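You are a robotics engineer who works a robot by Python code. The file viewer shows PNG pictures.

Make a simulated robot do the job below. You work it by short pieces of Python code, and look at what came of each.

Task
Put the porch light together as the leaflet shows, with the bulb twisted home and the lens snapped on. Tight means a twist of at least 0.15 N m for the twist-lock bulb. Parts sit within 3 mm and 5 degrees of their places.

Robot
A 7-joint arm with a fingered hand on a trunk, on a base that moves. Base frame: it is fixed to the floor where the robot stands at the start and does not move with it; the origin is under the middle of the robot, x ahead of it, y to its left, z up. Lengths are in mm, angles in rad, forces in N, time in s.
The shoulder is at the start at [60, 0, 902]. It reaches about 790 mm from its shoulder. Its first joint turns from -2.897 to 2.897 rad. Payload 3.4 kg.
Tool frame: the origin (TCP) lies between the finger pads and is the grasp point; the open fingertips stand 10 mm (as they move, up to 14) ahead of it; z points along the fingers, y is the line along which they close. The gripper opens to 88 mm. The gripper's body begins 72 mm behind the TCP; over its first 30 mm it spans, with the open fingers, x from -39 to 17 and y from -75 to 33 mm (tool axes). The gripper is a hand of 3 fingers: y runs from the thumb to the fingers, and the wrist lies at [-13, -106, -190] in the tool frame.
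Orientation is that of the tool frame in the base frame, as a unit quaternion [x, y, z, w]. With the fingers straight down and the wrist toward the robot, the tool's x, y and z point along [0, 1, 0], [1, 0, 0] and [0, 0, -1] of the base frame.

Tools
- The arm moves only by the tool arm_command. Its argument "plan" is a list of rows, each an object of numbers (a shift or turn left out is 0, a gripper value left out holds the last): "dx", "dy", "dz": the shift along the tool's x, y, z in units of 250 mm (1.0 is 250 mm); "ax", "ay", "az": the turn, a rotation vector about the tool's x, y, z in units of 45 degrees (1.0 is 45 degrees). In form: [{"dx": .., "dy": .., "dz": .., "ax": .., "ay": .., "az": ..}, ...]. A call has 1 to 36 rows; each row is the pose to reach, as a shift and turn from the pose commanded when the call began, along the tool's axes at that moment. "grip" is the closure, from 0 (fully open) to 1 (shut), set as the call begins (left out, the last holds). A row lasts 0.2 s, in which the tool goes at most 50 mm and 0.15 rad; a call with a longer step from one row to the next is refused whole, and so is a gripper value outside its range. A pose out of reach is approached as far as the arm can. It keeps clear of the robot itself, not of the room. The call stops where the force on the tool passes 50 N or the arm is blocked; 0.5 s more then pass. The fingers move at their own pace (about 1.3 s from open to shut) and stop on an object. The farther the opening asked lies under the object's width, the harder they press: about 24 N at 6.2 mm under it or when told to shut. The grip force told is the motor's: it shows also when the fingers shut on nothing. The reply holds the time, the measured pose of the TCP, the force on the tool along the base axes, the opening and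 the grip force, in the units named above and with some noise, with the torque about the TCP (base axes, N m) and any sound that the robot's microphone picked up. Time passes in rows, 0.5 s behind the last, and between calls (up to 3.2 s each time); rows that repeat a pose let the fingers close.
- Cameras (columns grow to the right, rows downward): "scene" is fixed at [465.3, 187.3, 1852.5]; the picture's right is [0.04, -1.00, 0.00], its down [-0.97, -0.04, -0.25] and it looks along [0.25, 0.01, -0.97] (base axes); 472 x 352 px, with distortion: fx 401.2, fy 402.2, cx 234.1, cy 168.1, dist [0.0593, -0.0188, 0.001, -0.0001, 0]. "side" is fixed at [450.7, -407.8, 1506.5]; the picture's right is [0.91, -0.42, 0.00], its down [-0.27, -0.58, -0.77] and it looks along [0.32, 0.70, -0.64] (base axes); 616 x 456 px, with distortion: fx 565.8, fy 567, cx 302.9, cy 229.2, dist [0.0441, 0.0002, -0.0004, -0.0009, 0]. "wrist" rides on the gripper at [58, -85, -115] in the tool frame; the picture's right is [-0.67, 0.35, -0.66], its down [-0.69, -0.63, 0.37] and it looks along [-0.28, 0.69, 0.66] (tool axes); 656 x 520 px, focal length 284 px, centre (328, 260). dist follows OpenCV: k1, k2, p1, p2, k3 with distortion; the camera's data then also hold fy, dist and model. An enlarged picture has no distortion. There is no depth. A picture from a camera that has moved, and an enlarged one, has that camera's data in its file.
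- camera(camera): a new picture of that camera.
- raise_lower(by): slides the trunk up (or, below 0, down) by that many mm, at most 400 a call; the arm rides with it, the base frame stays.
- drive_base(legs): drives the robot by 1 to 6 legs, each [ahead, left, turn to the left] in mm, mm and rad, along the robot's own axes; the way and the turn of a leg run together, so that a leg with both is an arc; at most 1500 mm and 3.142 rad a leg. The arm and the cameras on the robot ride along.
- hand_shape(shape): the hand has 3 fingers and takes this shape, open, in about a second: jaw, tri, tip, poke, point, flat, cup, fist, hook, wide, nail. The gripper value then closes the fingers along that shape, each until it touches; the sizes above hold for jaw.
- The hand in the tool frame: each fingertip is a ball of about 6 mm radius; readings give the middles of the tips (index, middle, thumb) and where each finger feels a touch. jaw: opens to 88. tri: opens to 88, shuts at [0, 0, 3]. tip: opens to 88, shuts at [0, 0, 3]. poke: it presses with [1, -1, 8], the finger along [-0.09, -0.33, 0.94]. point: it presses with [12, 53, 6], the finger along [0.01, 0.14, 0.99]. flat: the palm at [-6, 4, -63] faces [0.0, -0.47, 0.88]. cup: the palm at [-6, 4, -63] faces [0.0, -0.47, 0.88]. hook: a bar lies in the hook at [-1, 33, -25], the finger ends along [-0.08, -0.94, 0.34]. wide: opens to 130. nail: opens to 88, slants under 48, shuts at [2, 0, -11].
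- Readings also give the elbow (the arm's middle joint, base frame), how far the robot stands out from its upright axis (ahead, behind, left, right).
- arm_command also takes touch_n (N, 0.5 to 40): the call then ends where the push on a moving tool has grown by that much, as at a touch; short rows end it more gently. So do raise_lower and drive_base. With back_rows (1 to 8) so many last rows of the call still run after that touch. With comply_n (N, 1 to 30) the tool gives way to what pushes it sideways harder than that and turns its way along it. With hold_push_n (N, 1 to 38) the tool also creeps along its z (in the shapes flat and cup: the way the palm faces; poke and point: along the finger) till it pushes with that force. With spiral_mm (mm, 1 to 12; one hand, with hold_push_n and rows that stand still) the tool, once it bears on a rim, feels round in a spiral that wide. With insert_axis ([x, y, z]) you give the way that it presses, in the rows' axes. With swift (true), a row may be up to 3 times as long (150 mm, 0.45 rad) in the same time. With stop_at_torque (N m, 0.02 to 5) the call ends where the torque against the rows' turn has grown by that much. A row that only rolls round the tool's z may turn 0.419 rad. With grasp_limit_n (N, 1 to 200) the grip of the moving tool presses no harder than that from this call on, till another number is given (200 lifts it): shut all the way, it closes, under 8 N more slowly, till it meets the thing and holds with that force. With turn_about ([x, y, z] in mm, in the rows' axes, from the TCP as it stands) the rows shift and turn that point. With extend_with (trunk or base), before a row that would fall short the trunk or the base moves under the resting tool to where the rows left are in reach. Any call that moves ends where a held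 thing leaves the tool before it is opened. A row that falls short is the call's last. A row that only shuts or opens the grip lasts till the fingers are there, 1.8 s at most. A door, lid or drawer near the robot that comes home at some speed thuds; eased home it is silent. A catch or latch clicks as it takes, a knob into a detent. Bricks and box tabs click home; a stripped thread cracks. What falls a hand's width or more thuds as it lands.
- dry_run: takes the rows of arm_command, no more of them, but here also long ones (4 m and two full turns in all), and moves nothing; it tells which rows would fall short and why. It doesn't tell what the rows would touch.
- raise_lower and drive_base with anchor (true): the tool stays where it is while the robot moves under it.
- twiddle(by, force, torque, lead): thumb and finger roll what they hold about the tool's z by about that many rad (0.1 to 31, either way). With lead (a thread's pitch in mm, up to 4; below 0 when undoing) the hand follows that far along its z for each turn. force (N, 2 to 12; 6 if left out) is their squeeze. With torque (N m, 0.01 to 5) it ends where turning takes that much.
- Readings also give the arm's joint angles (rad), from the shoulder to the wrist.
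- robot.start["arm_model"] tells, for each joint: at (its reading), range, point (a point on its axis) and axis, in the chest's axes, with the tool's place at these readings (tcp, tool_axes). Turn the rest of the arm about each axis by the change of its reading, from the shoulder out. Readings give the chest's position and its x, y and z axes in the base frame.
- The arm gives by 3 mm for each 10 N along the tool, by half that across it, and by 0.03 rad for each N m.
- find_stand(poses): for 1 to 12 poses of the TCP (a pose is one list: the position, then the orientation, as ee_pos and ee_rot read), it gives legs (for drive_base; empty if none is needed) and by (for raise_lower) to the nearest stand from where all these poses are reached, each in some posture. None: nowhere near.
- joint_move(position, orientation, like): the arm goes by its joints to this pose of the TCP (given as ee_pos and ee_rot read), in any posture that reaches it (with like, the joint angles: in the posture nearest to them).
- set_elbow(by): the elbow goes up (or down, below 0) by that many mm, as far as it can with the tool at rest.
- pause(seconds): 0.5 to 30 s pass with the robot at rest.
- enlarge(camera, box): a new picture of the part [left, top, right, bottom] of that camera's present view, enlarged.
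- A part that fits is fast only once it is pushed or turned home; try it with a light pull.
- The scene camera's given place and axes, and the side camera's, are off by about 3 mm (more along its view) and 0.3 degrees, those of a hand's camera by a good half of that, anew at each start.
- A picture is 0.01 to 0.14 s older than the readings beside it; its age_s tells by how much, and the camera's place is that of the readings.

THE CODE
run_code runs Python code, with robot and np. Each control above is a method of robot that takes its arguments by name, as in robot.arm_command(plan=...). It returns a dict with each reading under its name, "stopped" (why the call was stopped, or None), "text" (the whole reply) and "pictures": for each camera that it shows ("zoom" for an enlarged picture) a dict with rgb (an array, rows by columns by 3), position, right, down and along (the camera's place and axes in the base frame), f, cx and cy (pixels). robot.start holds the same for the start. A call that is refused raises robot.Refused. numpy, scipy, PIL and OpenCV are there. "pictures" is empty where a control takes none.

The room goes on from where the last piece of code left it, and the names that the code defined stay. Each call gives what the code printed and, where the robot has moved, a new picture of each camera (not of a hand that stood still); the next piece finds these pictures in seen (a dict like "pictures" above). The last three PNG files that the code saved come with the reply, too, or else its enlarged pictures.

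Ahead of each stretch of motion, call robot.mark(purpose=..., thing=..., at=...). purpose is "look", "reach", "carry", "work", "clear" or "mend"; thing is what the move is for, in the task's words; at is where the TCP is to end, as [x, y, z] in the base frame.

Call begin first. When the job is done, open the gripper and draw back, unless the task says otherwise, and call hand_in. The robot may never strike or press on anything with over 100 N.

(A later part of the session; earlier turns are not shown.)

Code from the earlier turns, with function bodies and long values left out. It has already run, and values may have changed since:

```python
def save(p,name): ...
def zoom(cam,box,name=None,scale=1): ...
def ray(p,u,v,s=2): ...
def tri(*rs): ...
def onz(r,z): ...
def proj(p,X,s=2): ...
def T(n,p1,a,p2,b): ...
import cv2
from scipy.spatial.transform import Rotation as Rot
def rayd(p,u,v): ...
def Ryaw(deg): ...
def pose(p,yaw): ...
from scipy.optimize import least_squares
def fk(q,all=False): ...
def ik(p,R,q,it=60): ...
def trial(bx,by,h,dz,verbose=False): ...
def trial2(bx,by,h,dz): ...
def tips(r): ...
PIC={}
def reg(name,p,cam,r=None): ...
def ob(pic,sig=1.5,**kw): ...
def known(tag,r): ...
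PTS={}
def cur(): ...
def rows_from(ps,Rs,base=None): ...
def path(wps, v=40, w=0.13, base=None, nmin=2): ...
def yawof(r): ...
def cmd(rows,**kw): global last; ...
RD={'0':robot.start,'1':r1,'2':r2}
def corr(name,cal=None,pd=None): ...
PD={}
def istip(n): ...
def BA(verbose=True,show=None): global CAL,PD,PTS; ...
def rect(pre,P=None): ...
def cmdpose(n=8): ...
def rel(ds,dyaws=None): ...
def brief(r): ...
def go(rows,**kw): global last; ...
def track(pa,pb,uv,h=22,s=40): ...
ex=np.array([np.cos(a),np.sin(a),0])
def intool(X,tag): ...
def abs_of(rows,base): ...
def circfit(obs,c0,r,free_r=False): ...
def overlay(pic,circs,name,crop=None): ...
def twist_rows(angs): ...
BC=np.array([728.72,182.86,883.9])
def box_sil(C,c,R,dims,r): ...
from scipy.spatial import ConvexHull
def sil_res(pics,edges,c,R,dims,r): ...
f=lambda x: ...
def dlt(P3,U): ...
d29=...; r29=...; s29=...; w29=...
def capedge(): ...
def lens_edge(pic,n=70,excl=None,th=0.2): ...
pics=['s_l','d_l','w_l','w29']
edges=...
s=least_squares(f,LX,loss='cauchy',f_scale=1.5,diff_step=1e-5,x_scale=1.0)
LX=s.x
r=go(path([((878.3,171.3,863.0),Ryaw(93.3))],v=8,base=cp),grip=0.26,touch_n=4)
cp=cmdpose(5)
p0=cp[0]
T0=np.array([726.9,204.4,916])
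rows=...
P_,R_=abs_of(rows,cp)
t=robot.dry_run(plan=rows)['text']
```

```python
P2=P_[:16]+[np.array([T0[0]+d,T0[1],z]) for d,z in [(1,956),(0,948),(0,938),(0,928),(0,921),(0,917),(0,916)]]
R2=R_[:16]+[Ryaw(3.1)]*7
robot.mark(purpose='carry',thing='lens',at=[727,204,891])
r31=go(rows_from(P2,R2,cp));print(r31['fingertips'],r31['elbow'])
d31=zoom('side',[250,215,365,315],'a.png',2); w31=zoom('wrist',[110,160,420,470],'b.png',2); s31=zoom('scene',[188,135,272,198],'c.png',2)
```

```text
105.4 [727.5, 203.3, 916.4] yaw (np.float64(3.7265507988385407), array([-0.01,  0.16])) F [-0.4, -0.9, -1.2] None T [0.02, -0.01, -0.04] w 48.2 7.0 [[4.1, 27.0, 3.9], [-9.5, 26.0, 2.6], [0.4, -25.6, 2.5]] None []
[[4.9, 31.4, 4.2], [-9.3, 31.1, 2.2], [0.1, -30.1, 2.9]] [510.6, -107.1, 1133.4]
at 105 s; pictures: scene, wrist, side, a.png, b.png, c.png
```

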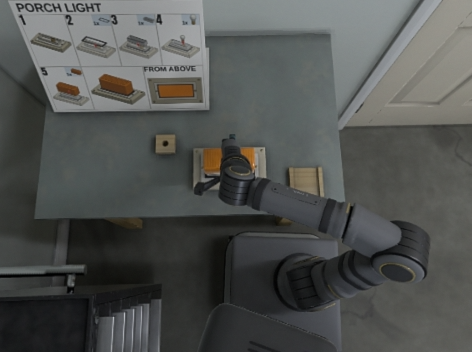

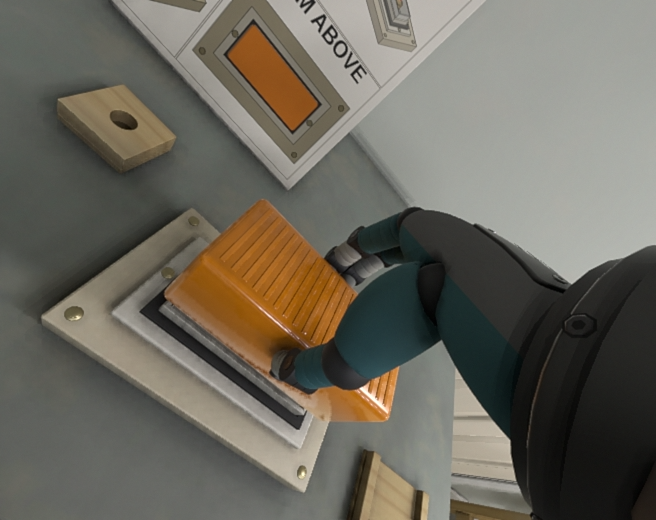

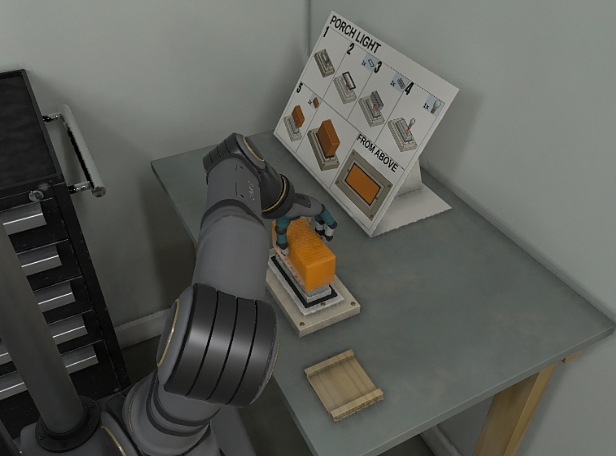

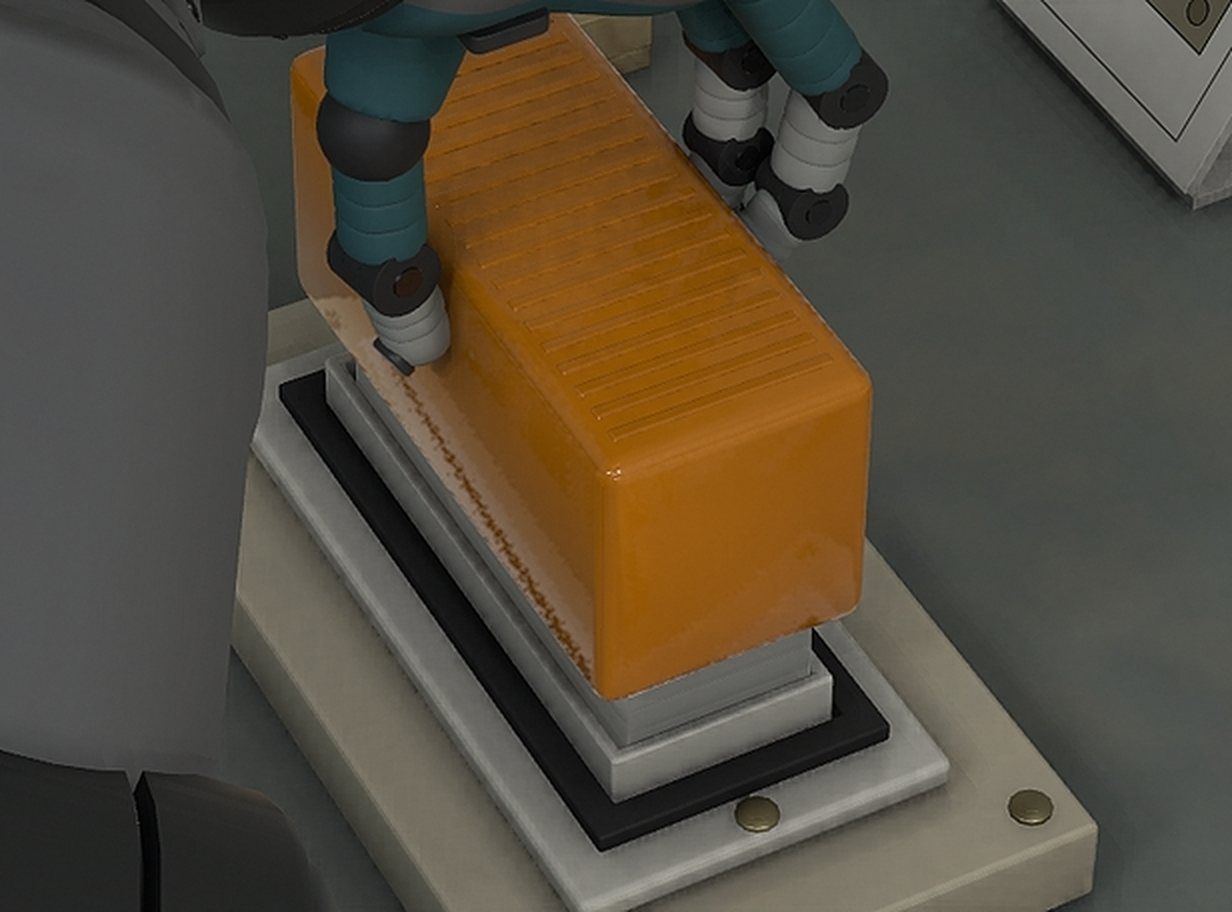

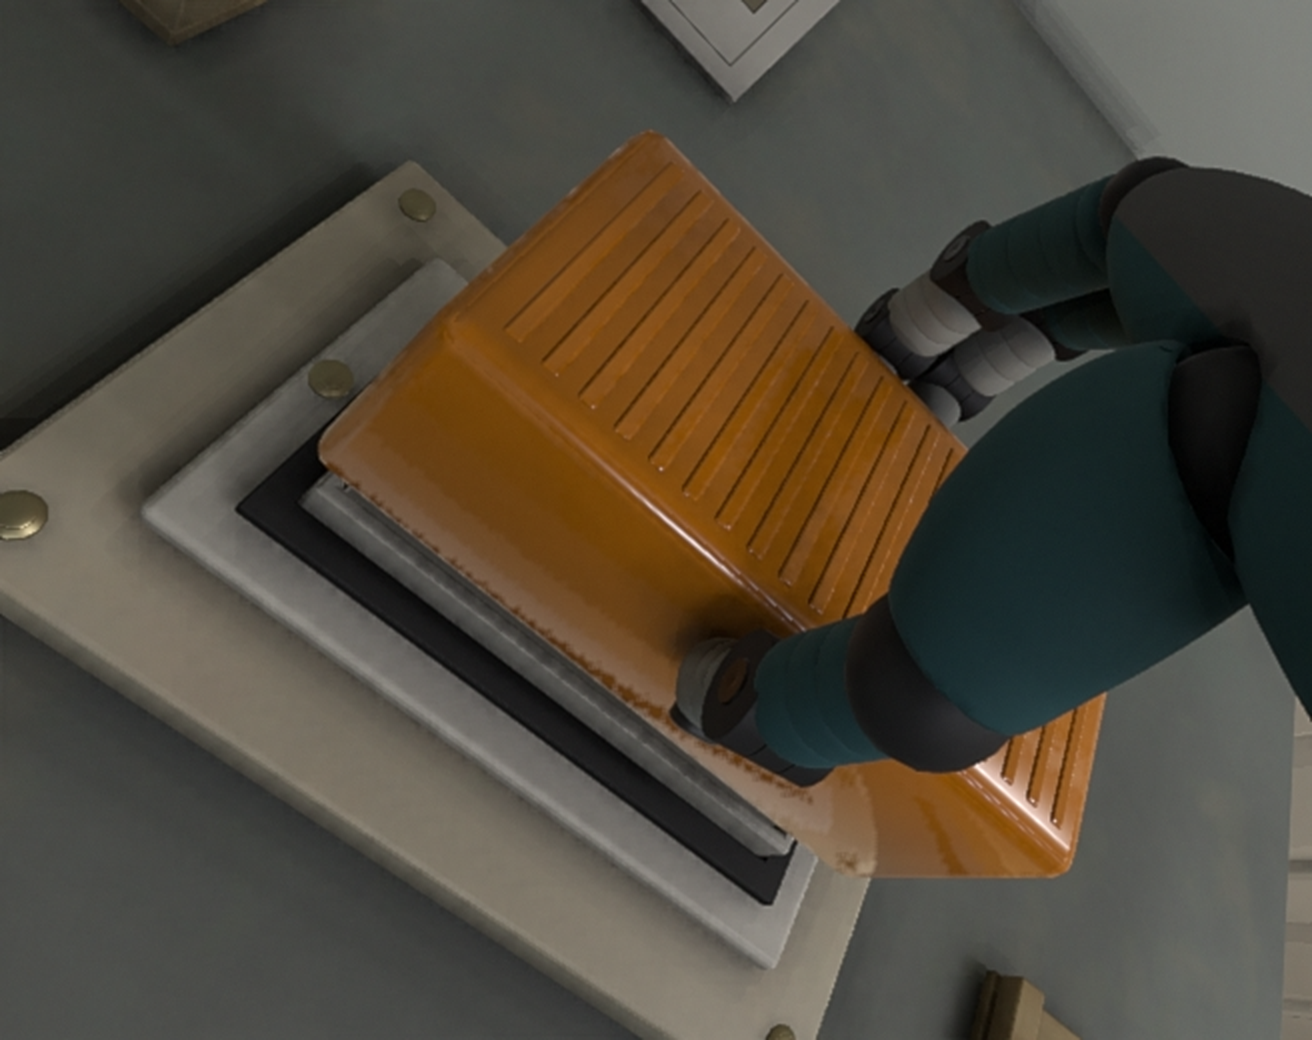

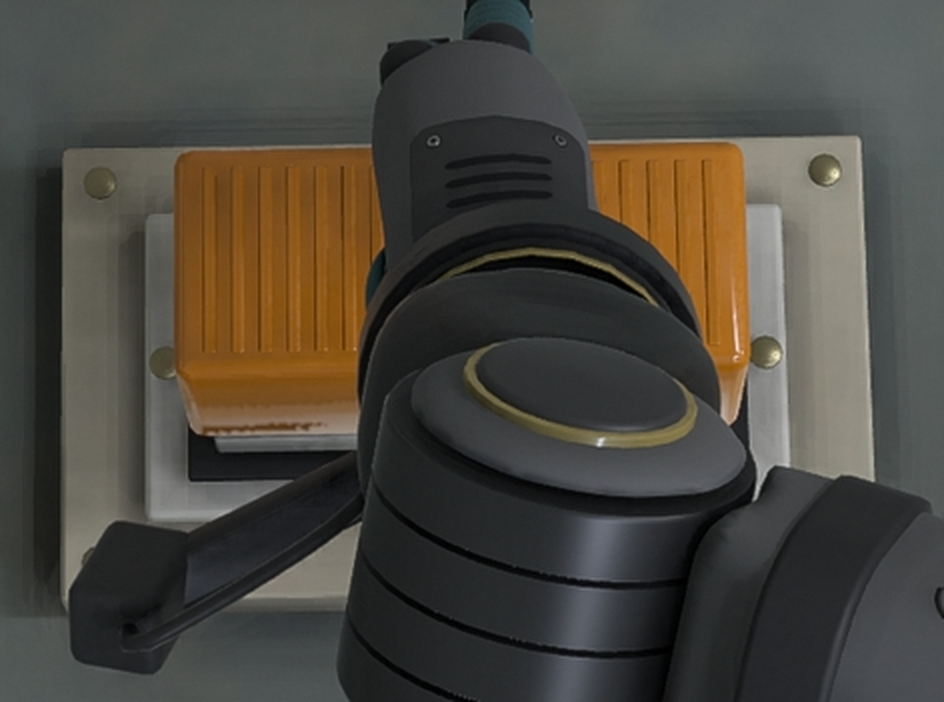

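```python
RD['31']=r31;reg('d31',d31,'side');reg('s31',s31,'scene');reg('w31',w31,'wrist','31')
ob('w31',2.5,sFL=(417,205),sL=(331,378),sNL=(19,515),yNL=(236,508),yNR=(772,903))
ob('s13',yNL=(189,479),yNR=(749,468));ob('d13',yNL=(241,327),yNR=(597,835))
BA(verbose=False);print(PD['31']);Sc=rect('s');W=rect('w')
E_d=np.array([(292,100),(296,200),(300,280),(330,332),(400,429),(500,566),(580,676),(612,699),(700,671),(800,634),(850,614),(863,560),(869,450),(872,390),(850,350),(800,293),(650,112),(600,54),(305,54)],float)
E_w=np.array([(650,131),(600,169),(500,262),(400,358),(340,415),(319,447),(400,524),(500,603),(600,683),(800,840),(900,877),(1000,878),(1050,877),(1074,858),(1090,780),(700,168),(800,274),(940,420)],float)
E_s=np.array([(200,151),(300,148),(360,147),(620,144),(720,143),(744,170),(747,250),(750,340),(174,180),(175,270),(177,360),(184,405),(210,436),(280,436),(350,434),(743,400)],float)
def refine(pic,E):
    # snap hand-picked points to the colour edge, along the outline's normal
    I=np.asarray(PIC[pic][0]['rgb']).astype(float);ch=cv2.resize(I[...,0]-I[...,2],None,fx=2,fy=2,interpolation=cv2.INTER_CUBIC)
    from scipy.ndimage import map_coordinates
    h=ConvexHull(E).equations;out=[]
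    for e in E:
        n=h[np.argmax(h[:,:2]@e+h[:,2]),:2];t=np.arange(-9,9.01,0.25);tn=np.array([-n[1],n[0]])
        v=np.mean([map_coordinates(ch,[e[1]+t*n[1]+k*tn[1],e[0]+t*n[0]+k*tn[0]],order=1) for k in(-3,0,3)],0)
        g=-np.gradient(v);g=np.convolve(g,np.ones(7)/7,'same');out.append(e+t[g.argmax()]*n)
    return np.array(out)
# same edge method on the lens as it lay on the table, for its size
pics=['s_l','d_l','w_l','w29'];edges=[refine(p,e) for p,e in zip(pics,edges)]
s=least_squares(f,LX,loss='cauchy',f_scale=1.5,diff_step=1e-5,x_scale=1.0);LX=s.x;print('table fit',LX,np.median(np.abs(s.fun)))
def lensfit(pcs,Es,c0):
    Es=[refine(p,e) for p,e in zip(pcs,Es)]
    g=lambda x: sil_res(pcs,Es,x[:3],Rot.from_euler('xyz',x[3:6]-10,degrees=True),LX[4:7],LX[7])
    s=least_squares(g,np.r_[c0,10,10,103.1],loss='soft_l1',diff_step=1e-6,x_scale=1.0);x=s.x;R=Rot.from_euler('xyz',x[3:6]-10,degrees=True)
    bot=x[:3]+R.apply([0,0,-LX[6]/2]);print('centre',x[:3],'rot',x[3:6]-10-[0,0,90],'bottom',bot,'res',np.median(np.abs(s.fun)).round(2),np.abs(s.fun).max().round(1));return bot,R
bot,RL=lensfit(['d31','w31','s31'],[E_d,E_w,E_s],[728,202.6,900])
cp=cmdpose(6)
```

```text
[-0.94  0.2   0.12  0.47  0.22 -0.89]
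s c [728.06 202.7  837.28] L [ -9.27 171.88   0.14] 172.13 W [92.1   4.99 -0.19] 92.24 yaw 3.09 3.1
w c [727.97 202.52 855.33] L [ -6.2  114.94  -0.54] 115.1 W [42.81  1.91  0.53] 42.86 yaw 3.09 2.56
table fit [878.86 171.2  846.64   3.06 124.23  52.06  56.16   4.39] 0.5665282437314687
centre [728.28 203.28 900.01] rot [ 0.17 -0.08  2.94] bottom [728.2  203.31 871.93] res 0.86 4.4
commanded [726.48 203.45 915.69] measured [727.5, 203.3, 916.4] rot diff deg [ 0.57  0.08 -0.5 ]
at 105 s; pictures: scene, wrist, side
```

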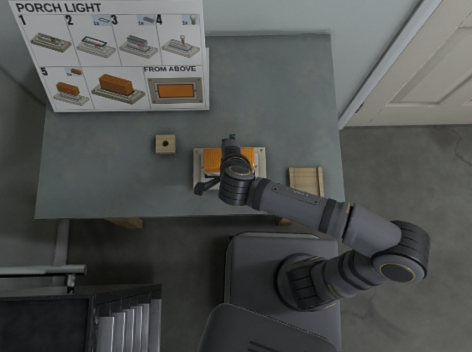

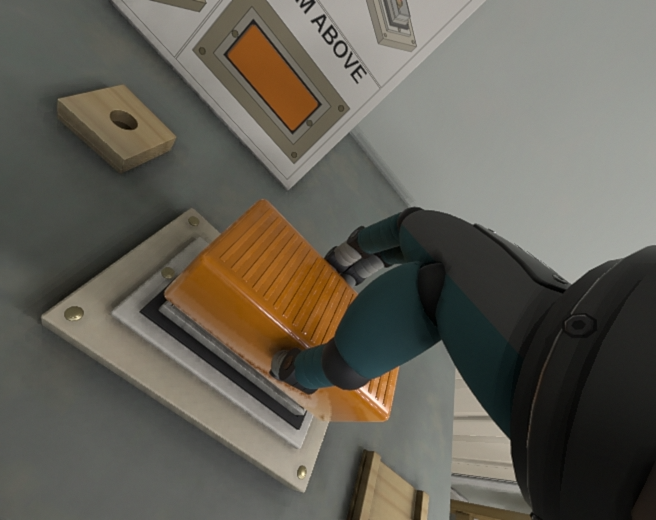

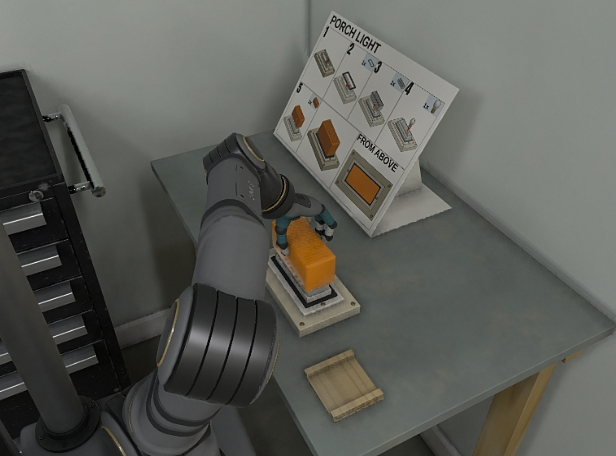

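```python
zs=[3,7,11,14,16,18,20,22,24,26,27.5]
r32=go(rel([(-0.15,-0.6,-z) for z in zs]),touch_n=3);print(r32['text'])
d32=zoom('side',[250,215,365,315],'a.png',2); w32=zoom('wrist',[110,160,420,470],'b.png',2); s32=zoom('scene',[188,135,272,198],'c.png',2)
```

```text
108.2 [727.4, 201.8, 890.9] yaw (np.float64(3.648236884648092), array([-0.08,  0.08])) F [1.2, -2.9, 1.1] None T [0.0, -0.02, -0.04] w 48.4 6.7 [[5.4, 26.6, 4.3], [-9.9, 27.5, 3.0], [0.5, -24.9, 2.6]] stopped in row 11: the force on the tool changed by as much as was asked; the commanded pose now lies on the row's line, as far along as the tool got ['heard: snap']
time_s: 108.2
ee_pos: [727.4, 201.8, 890.9]
ee_rot: [0.684, 0.729, 0.0, -0.001]
force: [1.2, -2.9, 1.1]
ft_torque: [0.0, -0.02, -0.04]
grip_width: 48.4
finger_force: 6.7
shape: jaw
fingertips: [[4.9, 31.4, 4.2], [-9.5, 30.3, 3.0], [0.1, -30.1, 2.9]]
touch: [[5.4, 26.6, 4.3], [-9.9, 27.5, 3.0], [0.5, -24.9, 2.6]]
joint angles: [1.243, 0.56, 2.281, 2.257, -1.098, 1.121, 1.426]
elbow: [511.1, -103.4, 1134.2]
joints allow a turn about the tool's z of: [2.618, -3.84]
trunk travel left (down, up): [-375.0, 215.0]
robot x, y, heading: [388.6, 2.4, 0.004]
stands out: [398.0, 245.0, 272.0, 237.0]
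chest position: [386.8, 0.2, 901.0]
chest axes: [[1.0, 0.0015, 0.0006], [-0.0015, 1.0, -0.0004], [-0.0006, 0.0004, 1.0]]
heard: snap
stopped in row 11: the force on the tool changed by as much as was asked; the commanded pose now lies on the row's line, as far along as the tool got
at 108 s; pictures: scene, wrist, side, a.png, b.png, c.png
```

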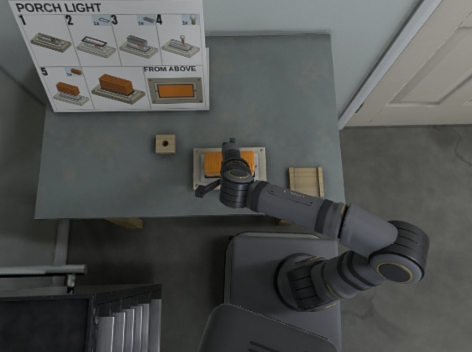

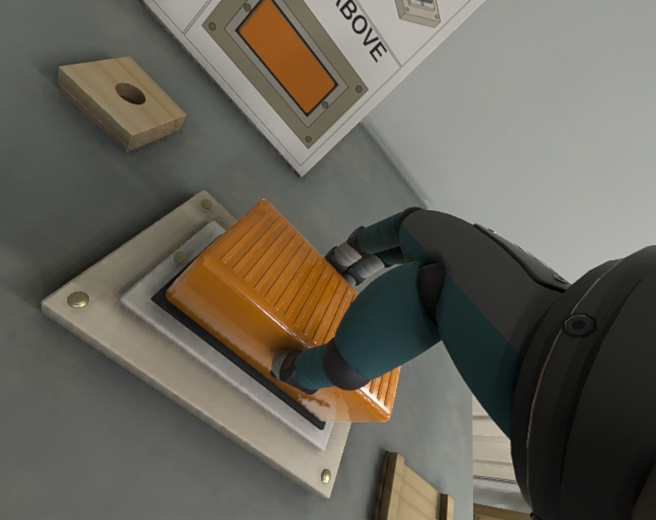

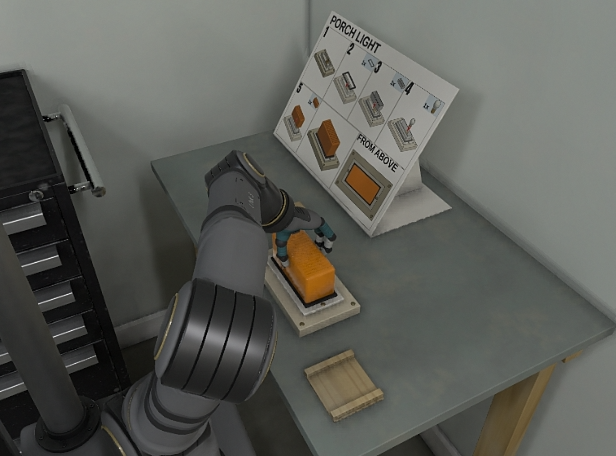

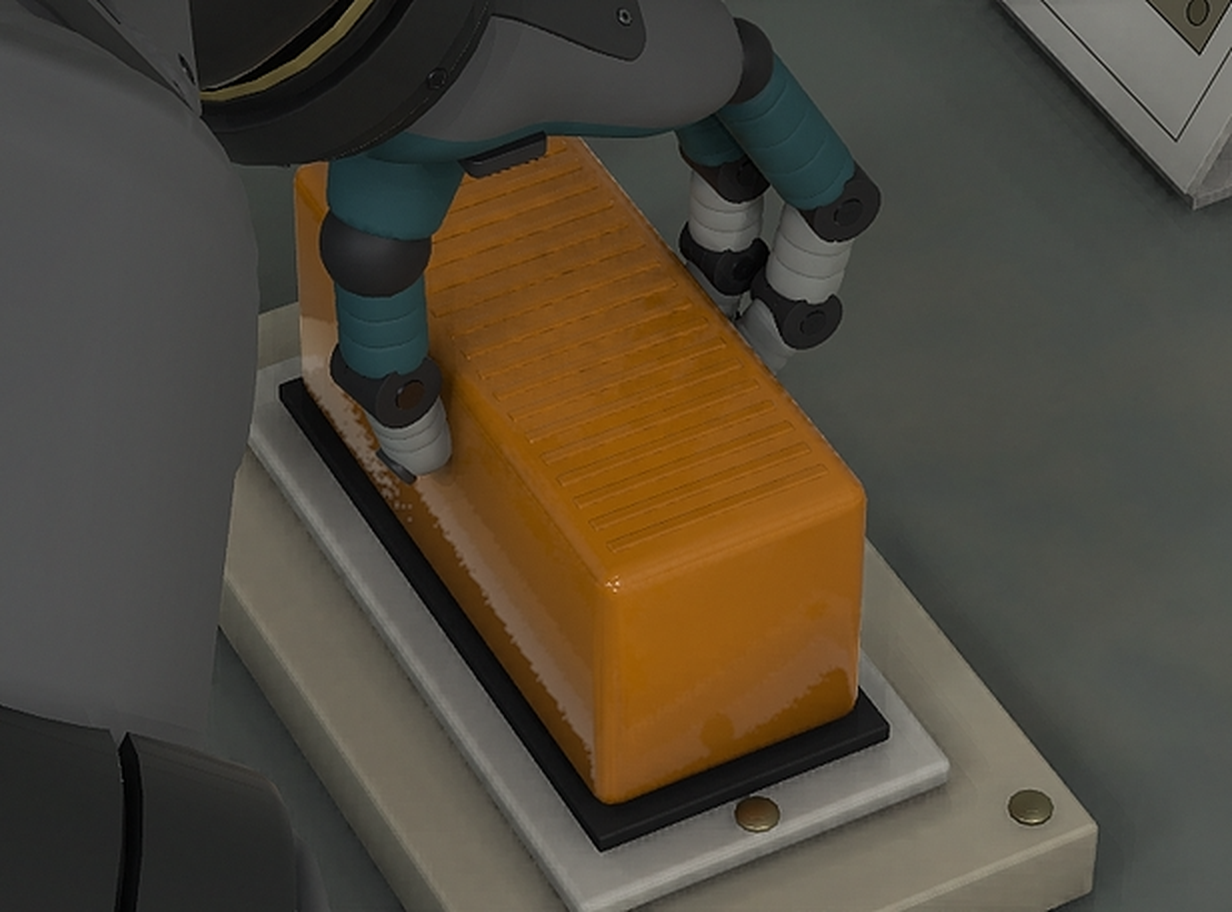

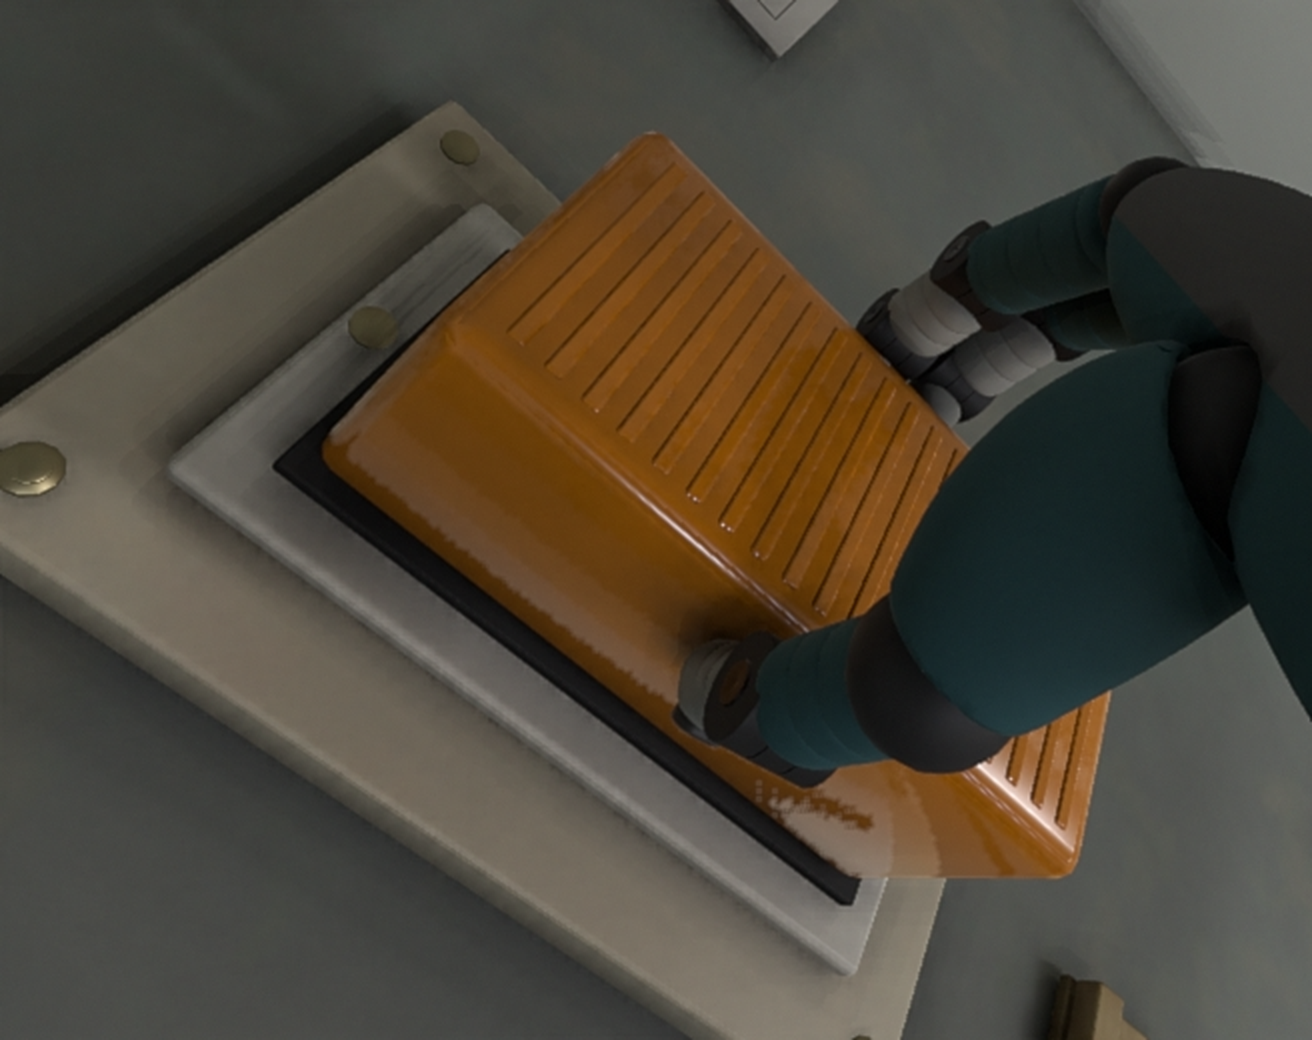

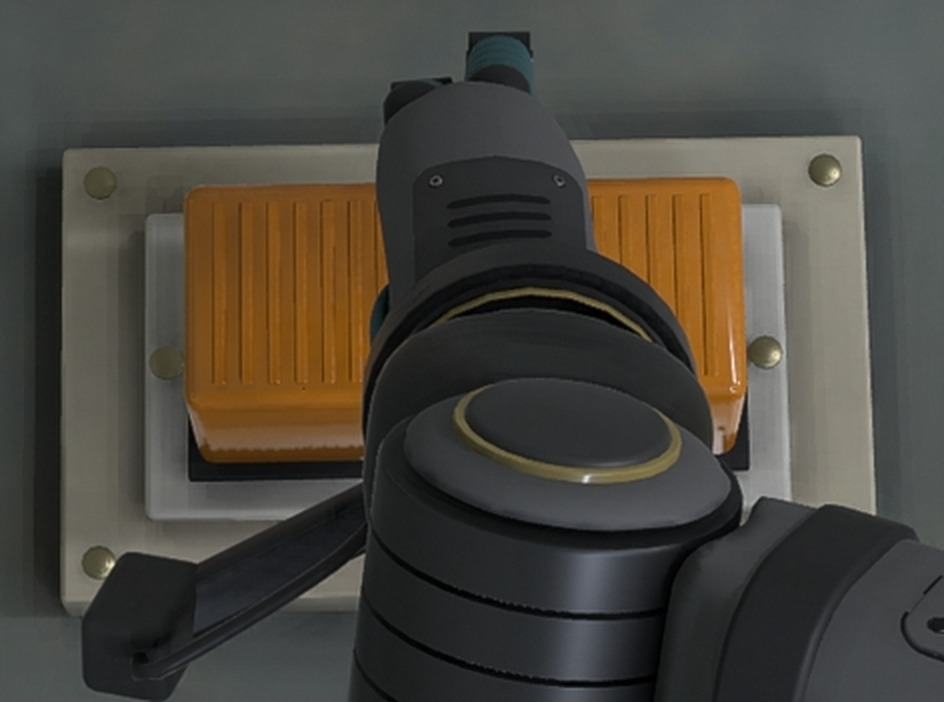

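```python
robot.mark(purpose='work',thing='lens',at=[727,202,893])
r33=go(rel([(0,-0.3,0.8),(0,-0.4,1.6),(0,-0.4,2.2),(0,-0.4,2.2),(0,-0.4,2.2),(0,-0.4,2.2)]));print(r33['text'])
d33=zoom('side',[250,215,365,315],'a.png',1)
for uv in [(612,583),(608,800),(860,495)]:print(uv,track(d32,d33,uv,16,14))
for uv in [(410,397),(848,212)]:print('hand',uv,track(d32,d33,uv,16,14))
```

```text
109.5 [726.4, 203.2, 891.9] yaw (np.float64(3.648236884648092), array([-0.08,  0.08])) F [0.6, -0.2, -4.7] [1.29, 0.12, -3.89] T [0.01, -0.04, -0.01] w 48.5 7.0 [[5.8, 26.9, 4.0], [-8.9, 27.8, 4.2], [0.2, -25.6, 3.5]] None []
time_s: 109.5
ee_pos: [726.4, 203.2, 891.9]
ee_rot: [0.684, 0.729, 0.0, -0.001]
force: [0.6, -0.2, -4.7]
mean force: [1.29, 0.12, -3.89]
ft_torque: [0.01, -0.04, -0.01]
grip_width: 48.5
finger_force: 7.0
shape: jaw
fingertips: [[4.9, 31.4, 4.2], [-10.4, 31.0, 3.1], [0.1, -30.1, 2.9]]
touch: [[5.8, 26.9, 4.0], [-8.9, 27.8, 4.2], [0.2, -25.6, 3.5]]
joint angles: [1.246, 0.567, 2.285, 2.257, -1.098, 1.126, 1.422]
elbow: [511.6, -106.3, 1136.4]
joints allow a turn about the tool's z of: [2.618, -3.84]
trunk travel left (down, up): [-375.0, 215.0]
robot x, y, heading: [388.6, 2.4, 0.004]
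stands out: [398.0, 245.0, 271.0, 237.0]
chest position: [387.2, 0.6, 900.9]
chest axes: [[1.0, 0.0016, 0.0002], [-0.0016, 1.0, -0.0008], [-0.0002, 0.0008, 1.0]]
(612, 583) ((612, 583), 1.0)
(608, 800) ((608, 800), 1.0)
(860, 495) ((860, 495), 1.0)
hand (410, 397) ((410, 394), 0.88)
hand (848, 212) ((848, 209), 0.91)
at 110 s; pictures: scene, wrist, side, a.png
```

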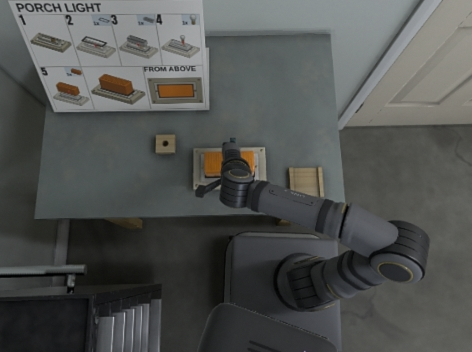

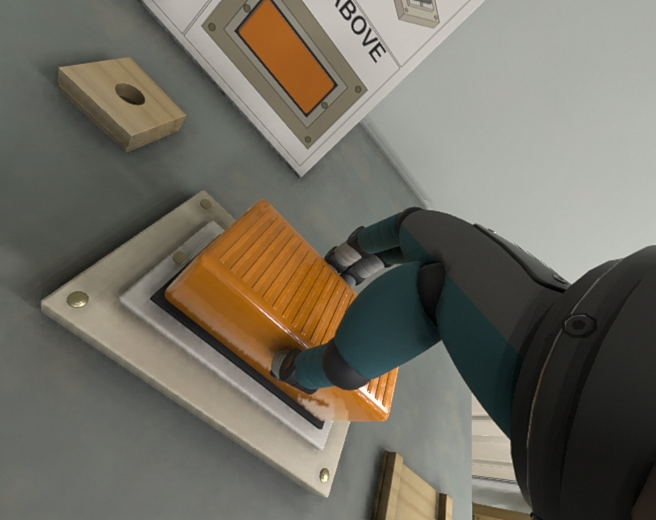

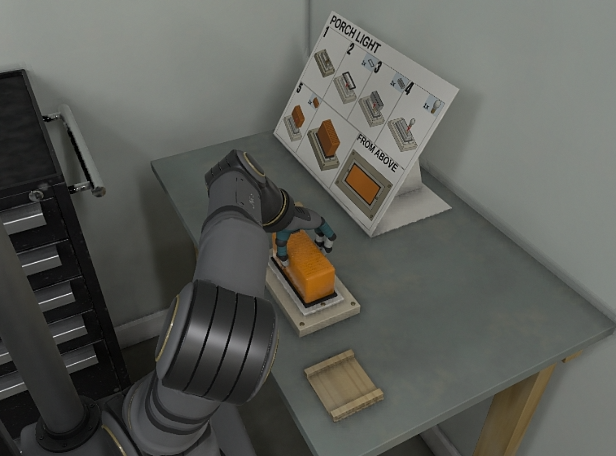

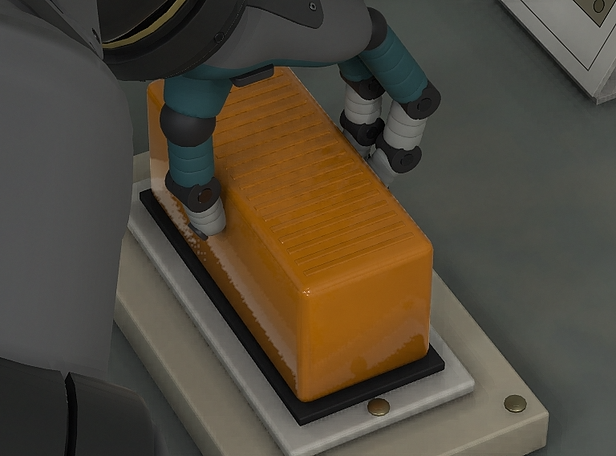

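```python
robot.mark(purpose='clear',thing='lens',at=[665,250,1020])
p0,R0=cur()
rows=[{},{}]+path([(p0+[0,0,35],R0),((665,250,1020),R0)],v=32)
t=robot.dry_run(plan=rows)['text'];print(t)
if 'every row is in reach' in t:
    r34=go(rows,grip=0.0);print(r34['text'])
    d34=zoom('side',[245,225,370,335],'a.png',2); s34=zoom('scene',[188,135,272,198],'c.png',2)
```

```text
every row is in reach
fingertips at the last pose, as now bent (base frame): [[695.0, 256.0, 1017.0], [696.0, 241.0, 1017.0], [635.0, 247.0, 1018.0]]
116.6 [665.3, 248.9, 1022.4] yaw (np.float64(3.485911754449553), array([0.16, 0.17])) F [-0.2, 0.4, -0.2] None T [-0.04, 0.02, 0.02] w 78.9 0.0 None None []
time_s: 116.6
ee_pos: [665.3, 248.9, 1022.4]
ee_rot: [0.685, 0.728, 0.002, 0.0]
force: [-0.2, 0.4, -0.2]
ft_torque: [-0.04, 0.02, 0.02]
grip_width: 78.9
finger_force: 0.0
shape: jaw
fingertips: [[5.5, 49.1, 2.1], [-9.5, 49.4, 3.2], [0.1, -50.2, 1.7]]
joint angles: [0.97, 0.513, 2.433, 1.847, -0.965, 1.581, 1.386]
elbow: [526.2, -72.4, 1140.3]
joints allow a turn about the tool's z of: [1.222, -2.793]
trunk travel left (down, up): [-375.0, 215.0]
robot x, y, heading: [388.6, 2.4, 0.004]
stands out: [343.0, 245.0, 319.0, 237.0]
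chest position: [386.8, 0.5, 901.5]
chest axes: [[1.0, 0.0015, 0.0006], [-0.0015, 1.0, -0.0007], [-0.0006, 0.0007, 1.0]]
at 117 s; pictures: scene, wrist, side, a.png, c.png
```

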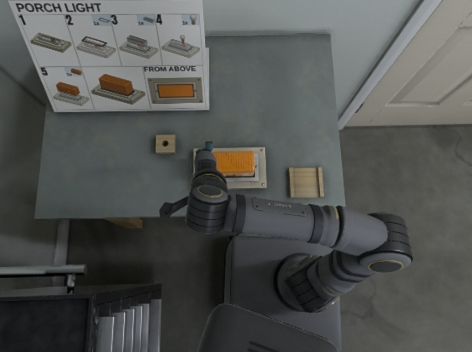

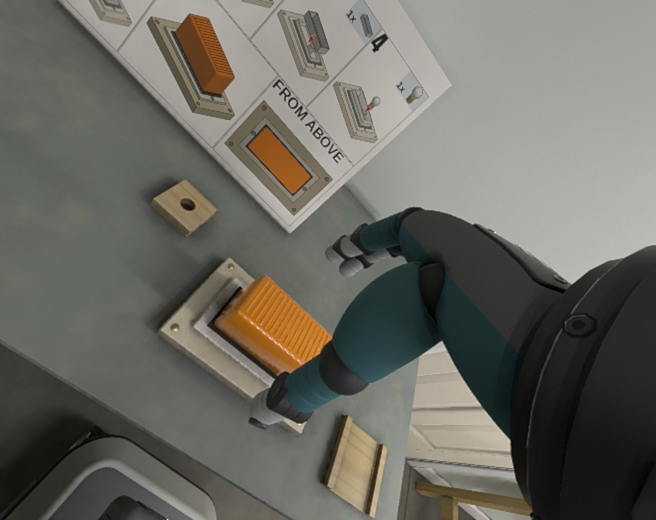

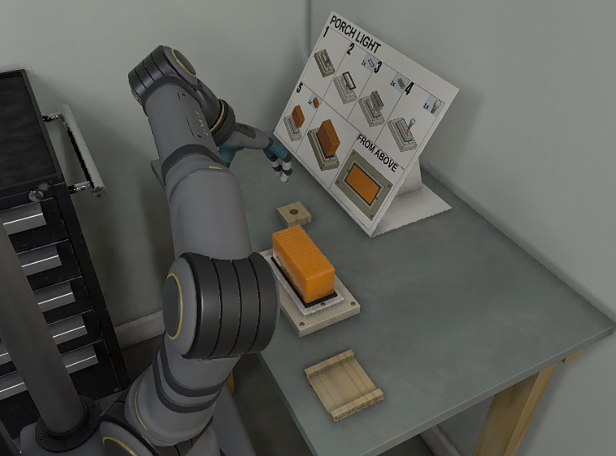

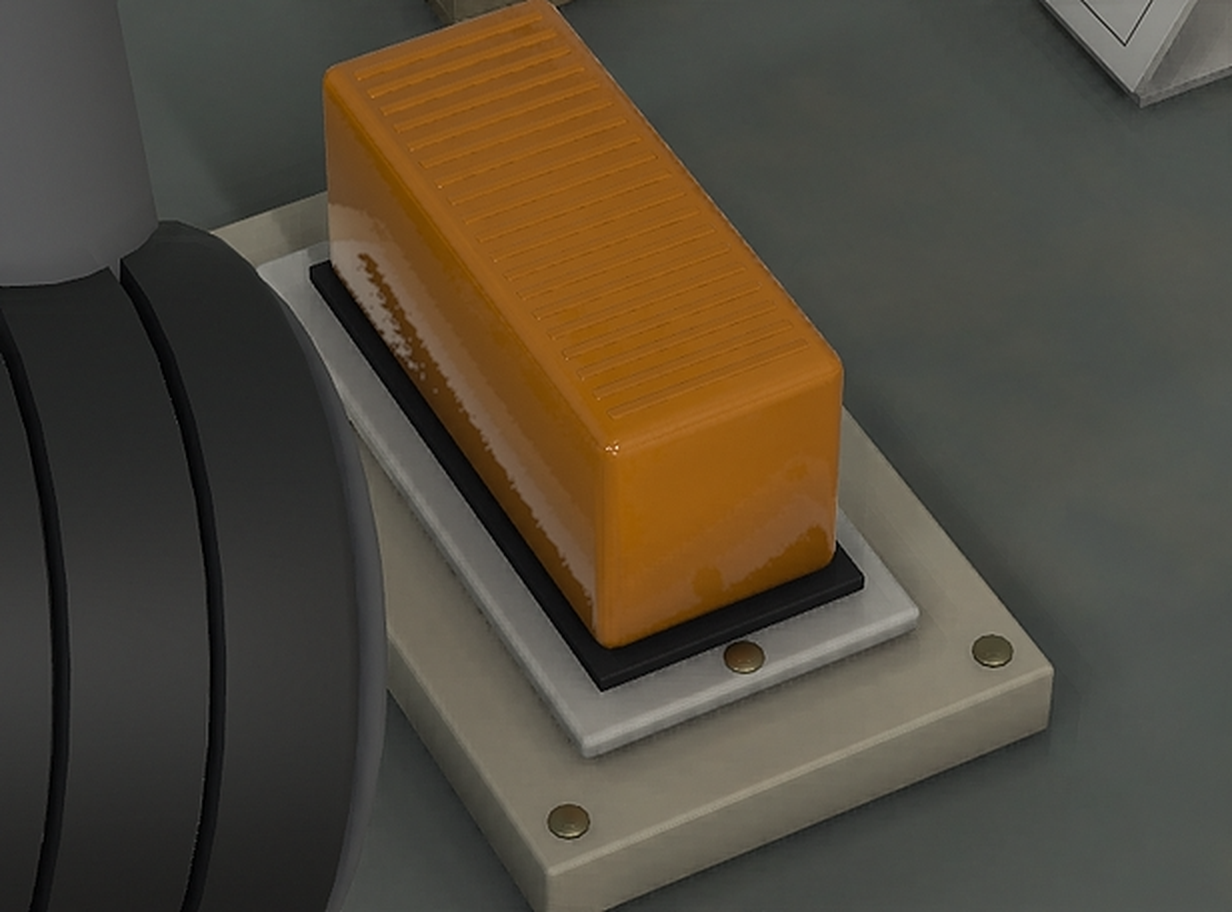

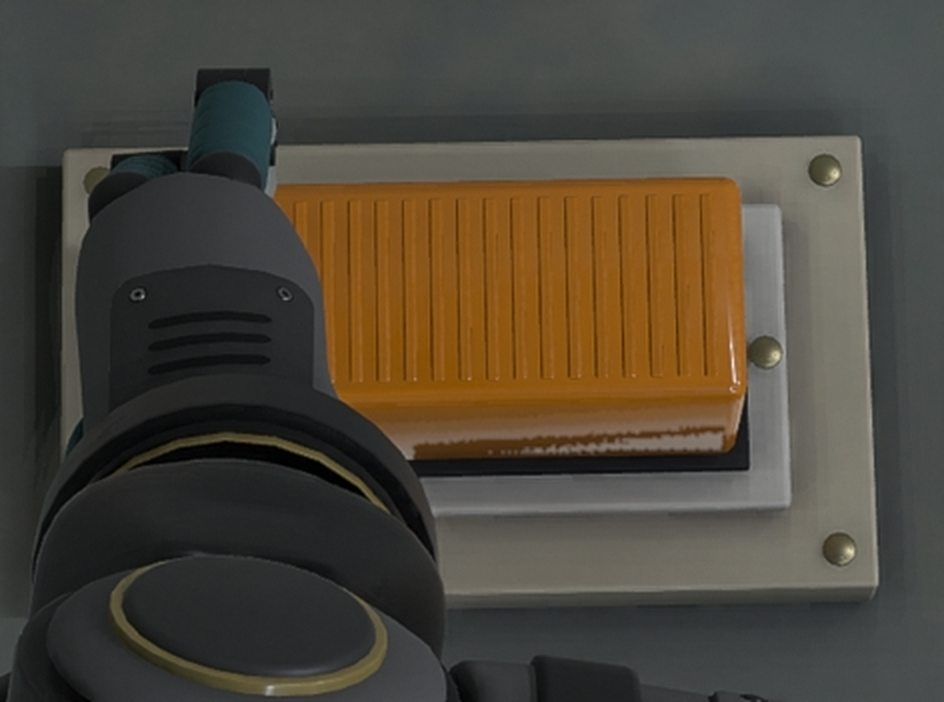

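```python
reg('d34',d34,'side');reg('s34',s34,'scene');reg('s32',s32,'scene')
E_d=np.array([(324,90),(327,170),(331,250),(400,363),(500,504),(585,625),(612,647),(700,616),(800,578),(834,552),(839,460),(843,375),(800,307),(700,183),(600,63),(480,16),(400,44),(340,66)],float)
E_s=np.array([(300,183),(450,181),(600,179),(720,177),(741,205),(744,290),(747,380),(739,430),(710,453),(600,455),(450,458)],float)
E_s2=np.array([(185,215),(186,300),(187,385),(215,462),(300,461),(220,185)],float)
bot,RL=lensfit(['d34','s34'],[E_d,E_s],[728,202.6,873])
print('base centre',Sc,'gasket top',PTS['yNL'][2],PTS['yNR'][2])
g=(PTS['yNL']+PTS['yNR'])/2+28.8*ex;d=PTS['yNL']-PTS['yNR'];print('gasket centre',g,'yaw',np.degrees(np.arctan2(-d[0],d[1])))
rect('x')
```

```text
centre [728.02 202.78 874.85] rot [0.2  0.07 3.01] bottom [727.92 202.74 846.77] res 0.27 5.0
base centre [728.06 202.7  837.28] gasket top 846.111630832186 845.5630423029756
gasket centre [728.34 202.32 845.84] yaw 3.2016791508795692
x c [729.08 202.35 866.36] L [ -5.75 107.92  -0.01] 108.07 W [35.64  1.85 -0.03] 35.69 yaw 3.05 2.98
at 117 s; pictures: none, as the robot has not moved
```

Request:
hand_in()

```text
Handed in.
```

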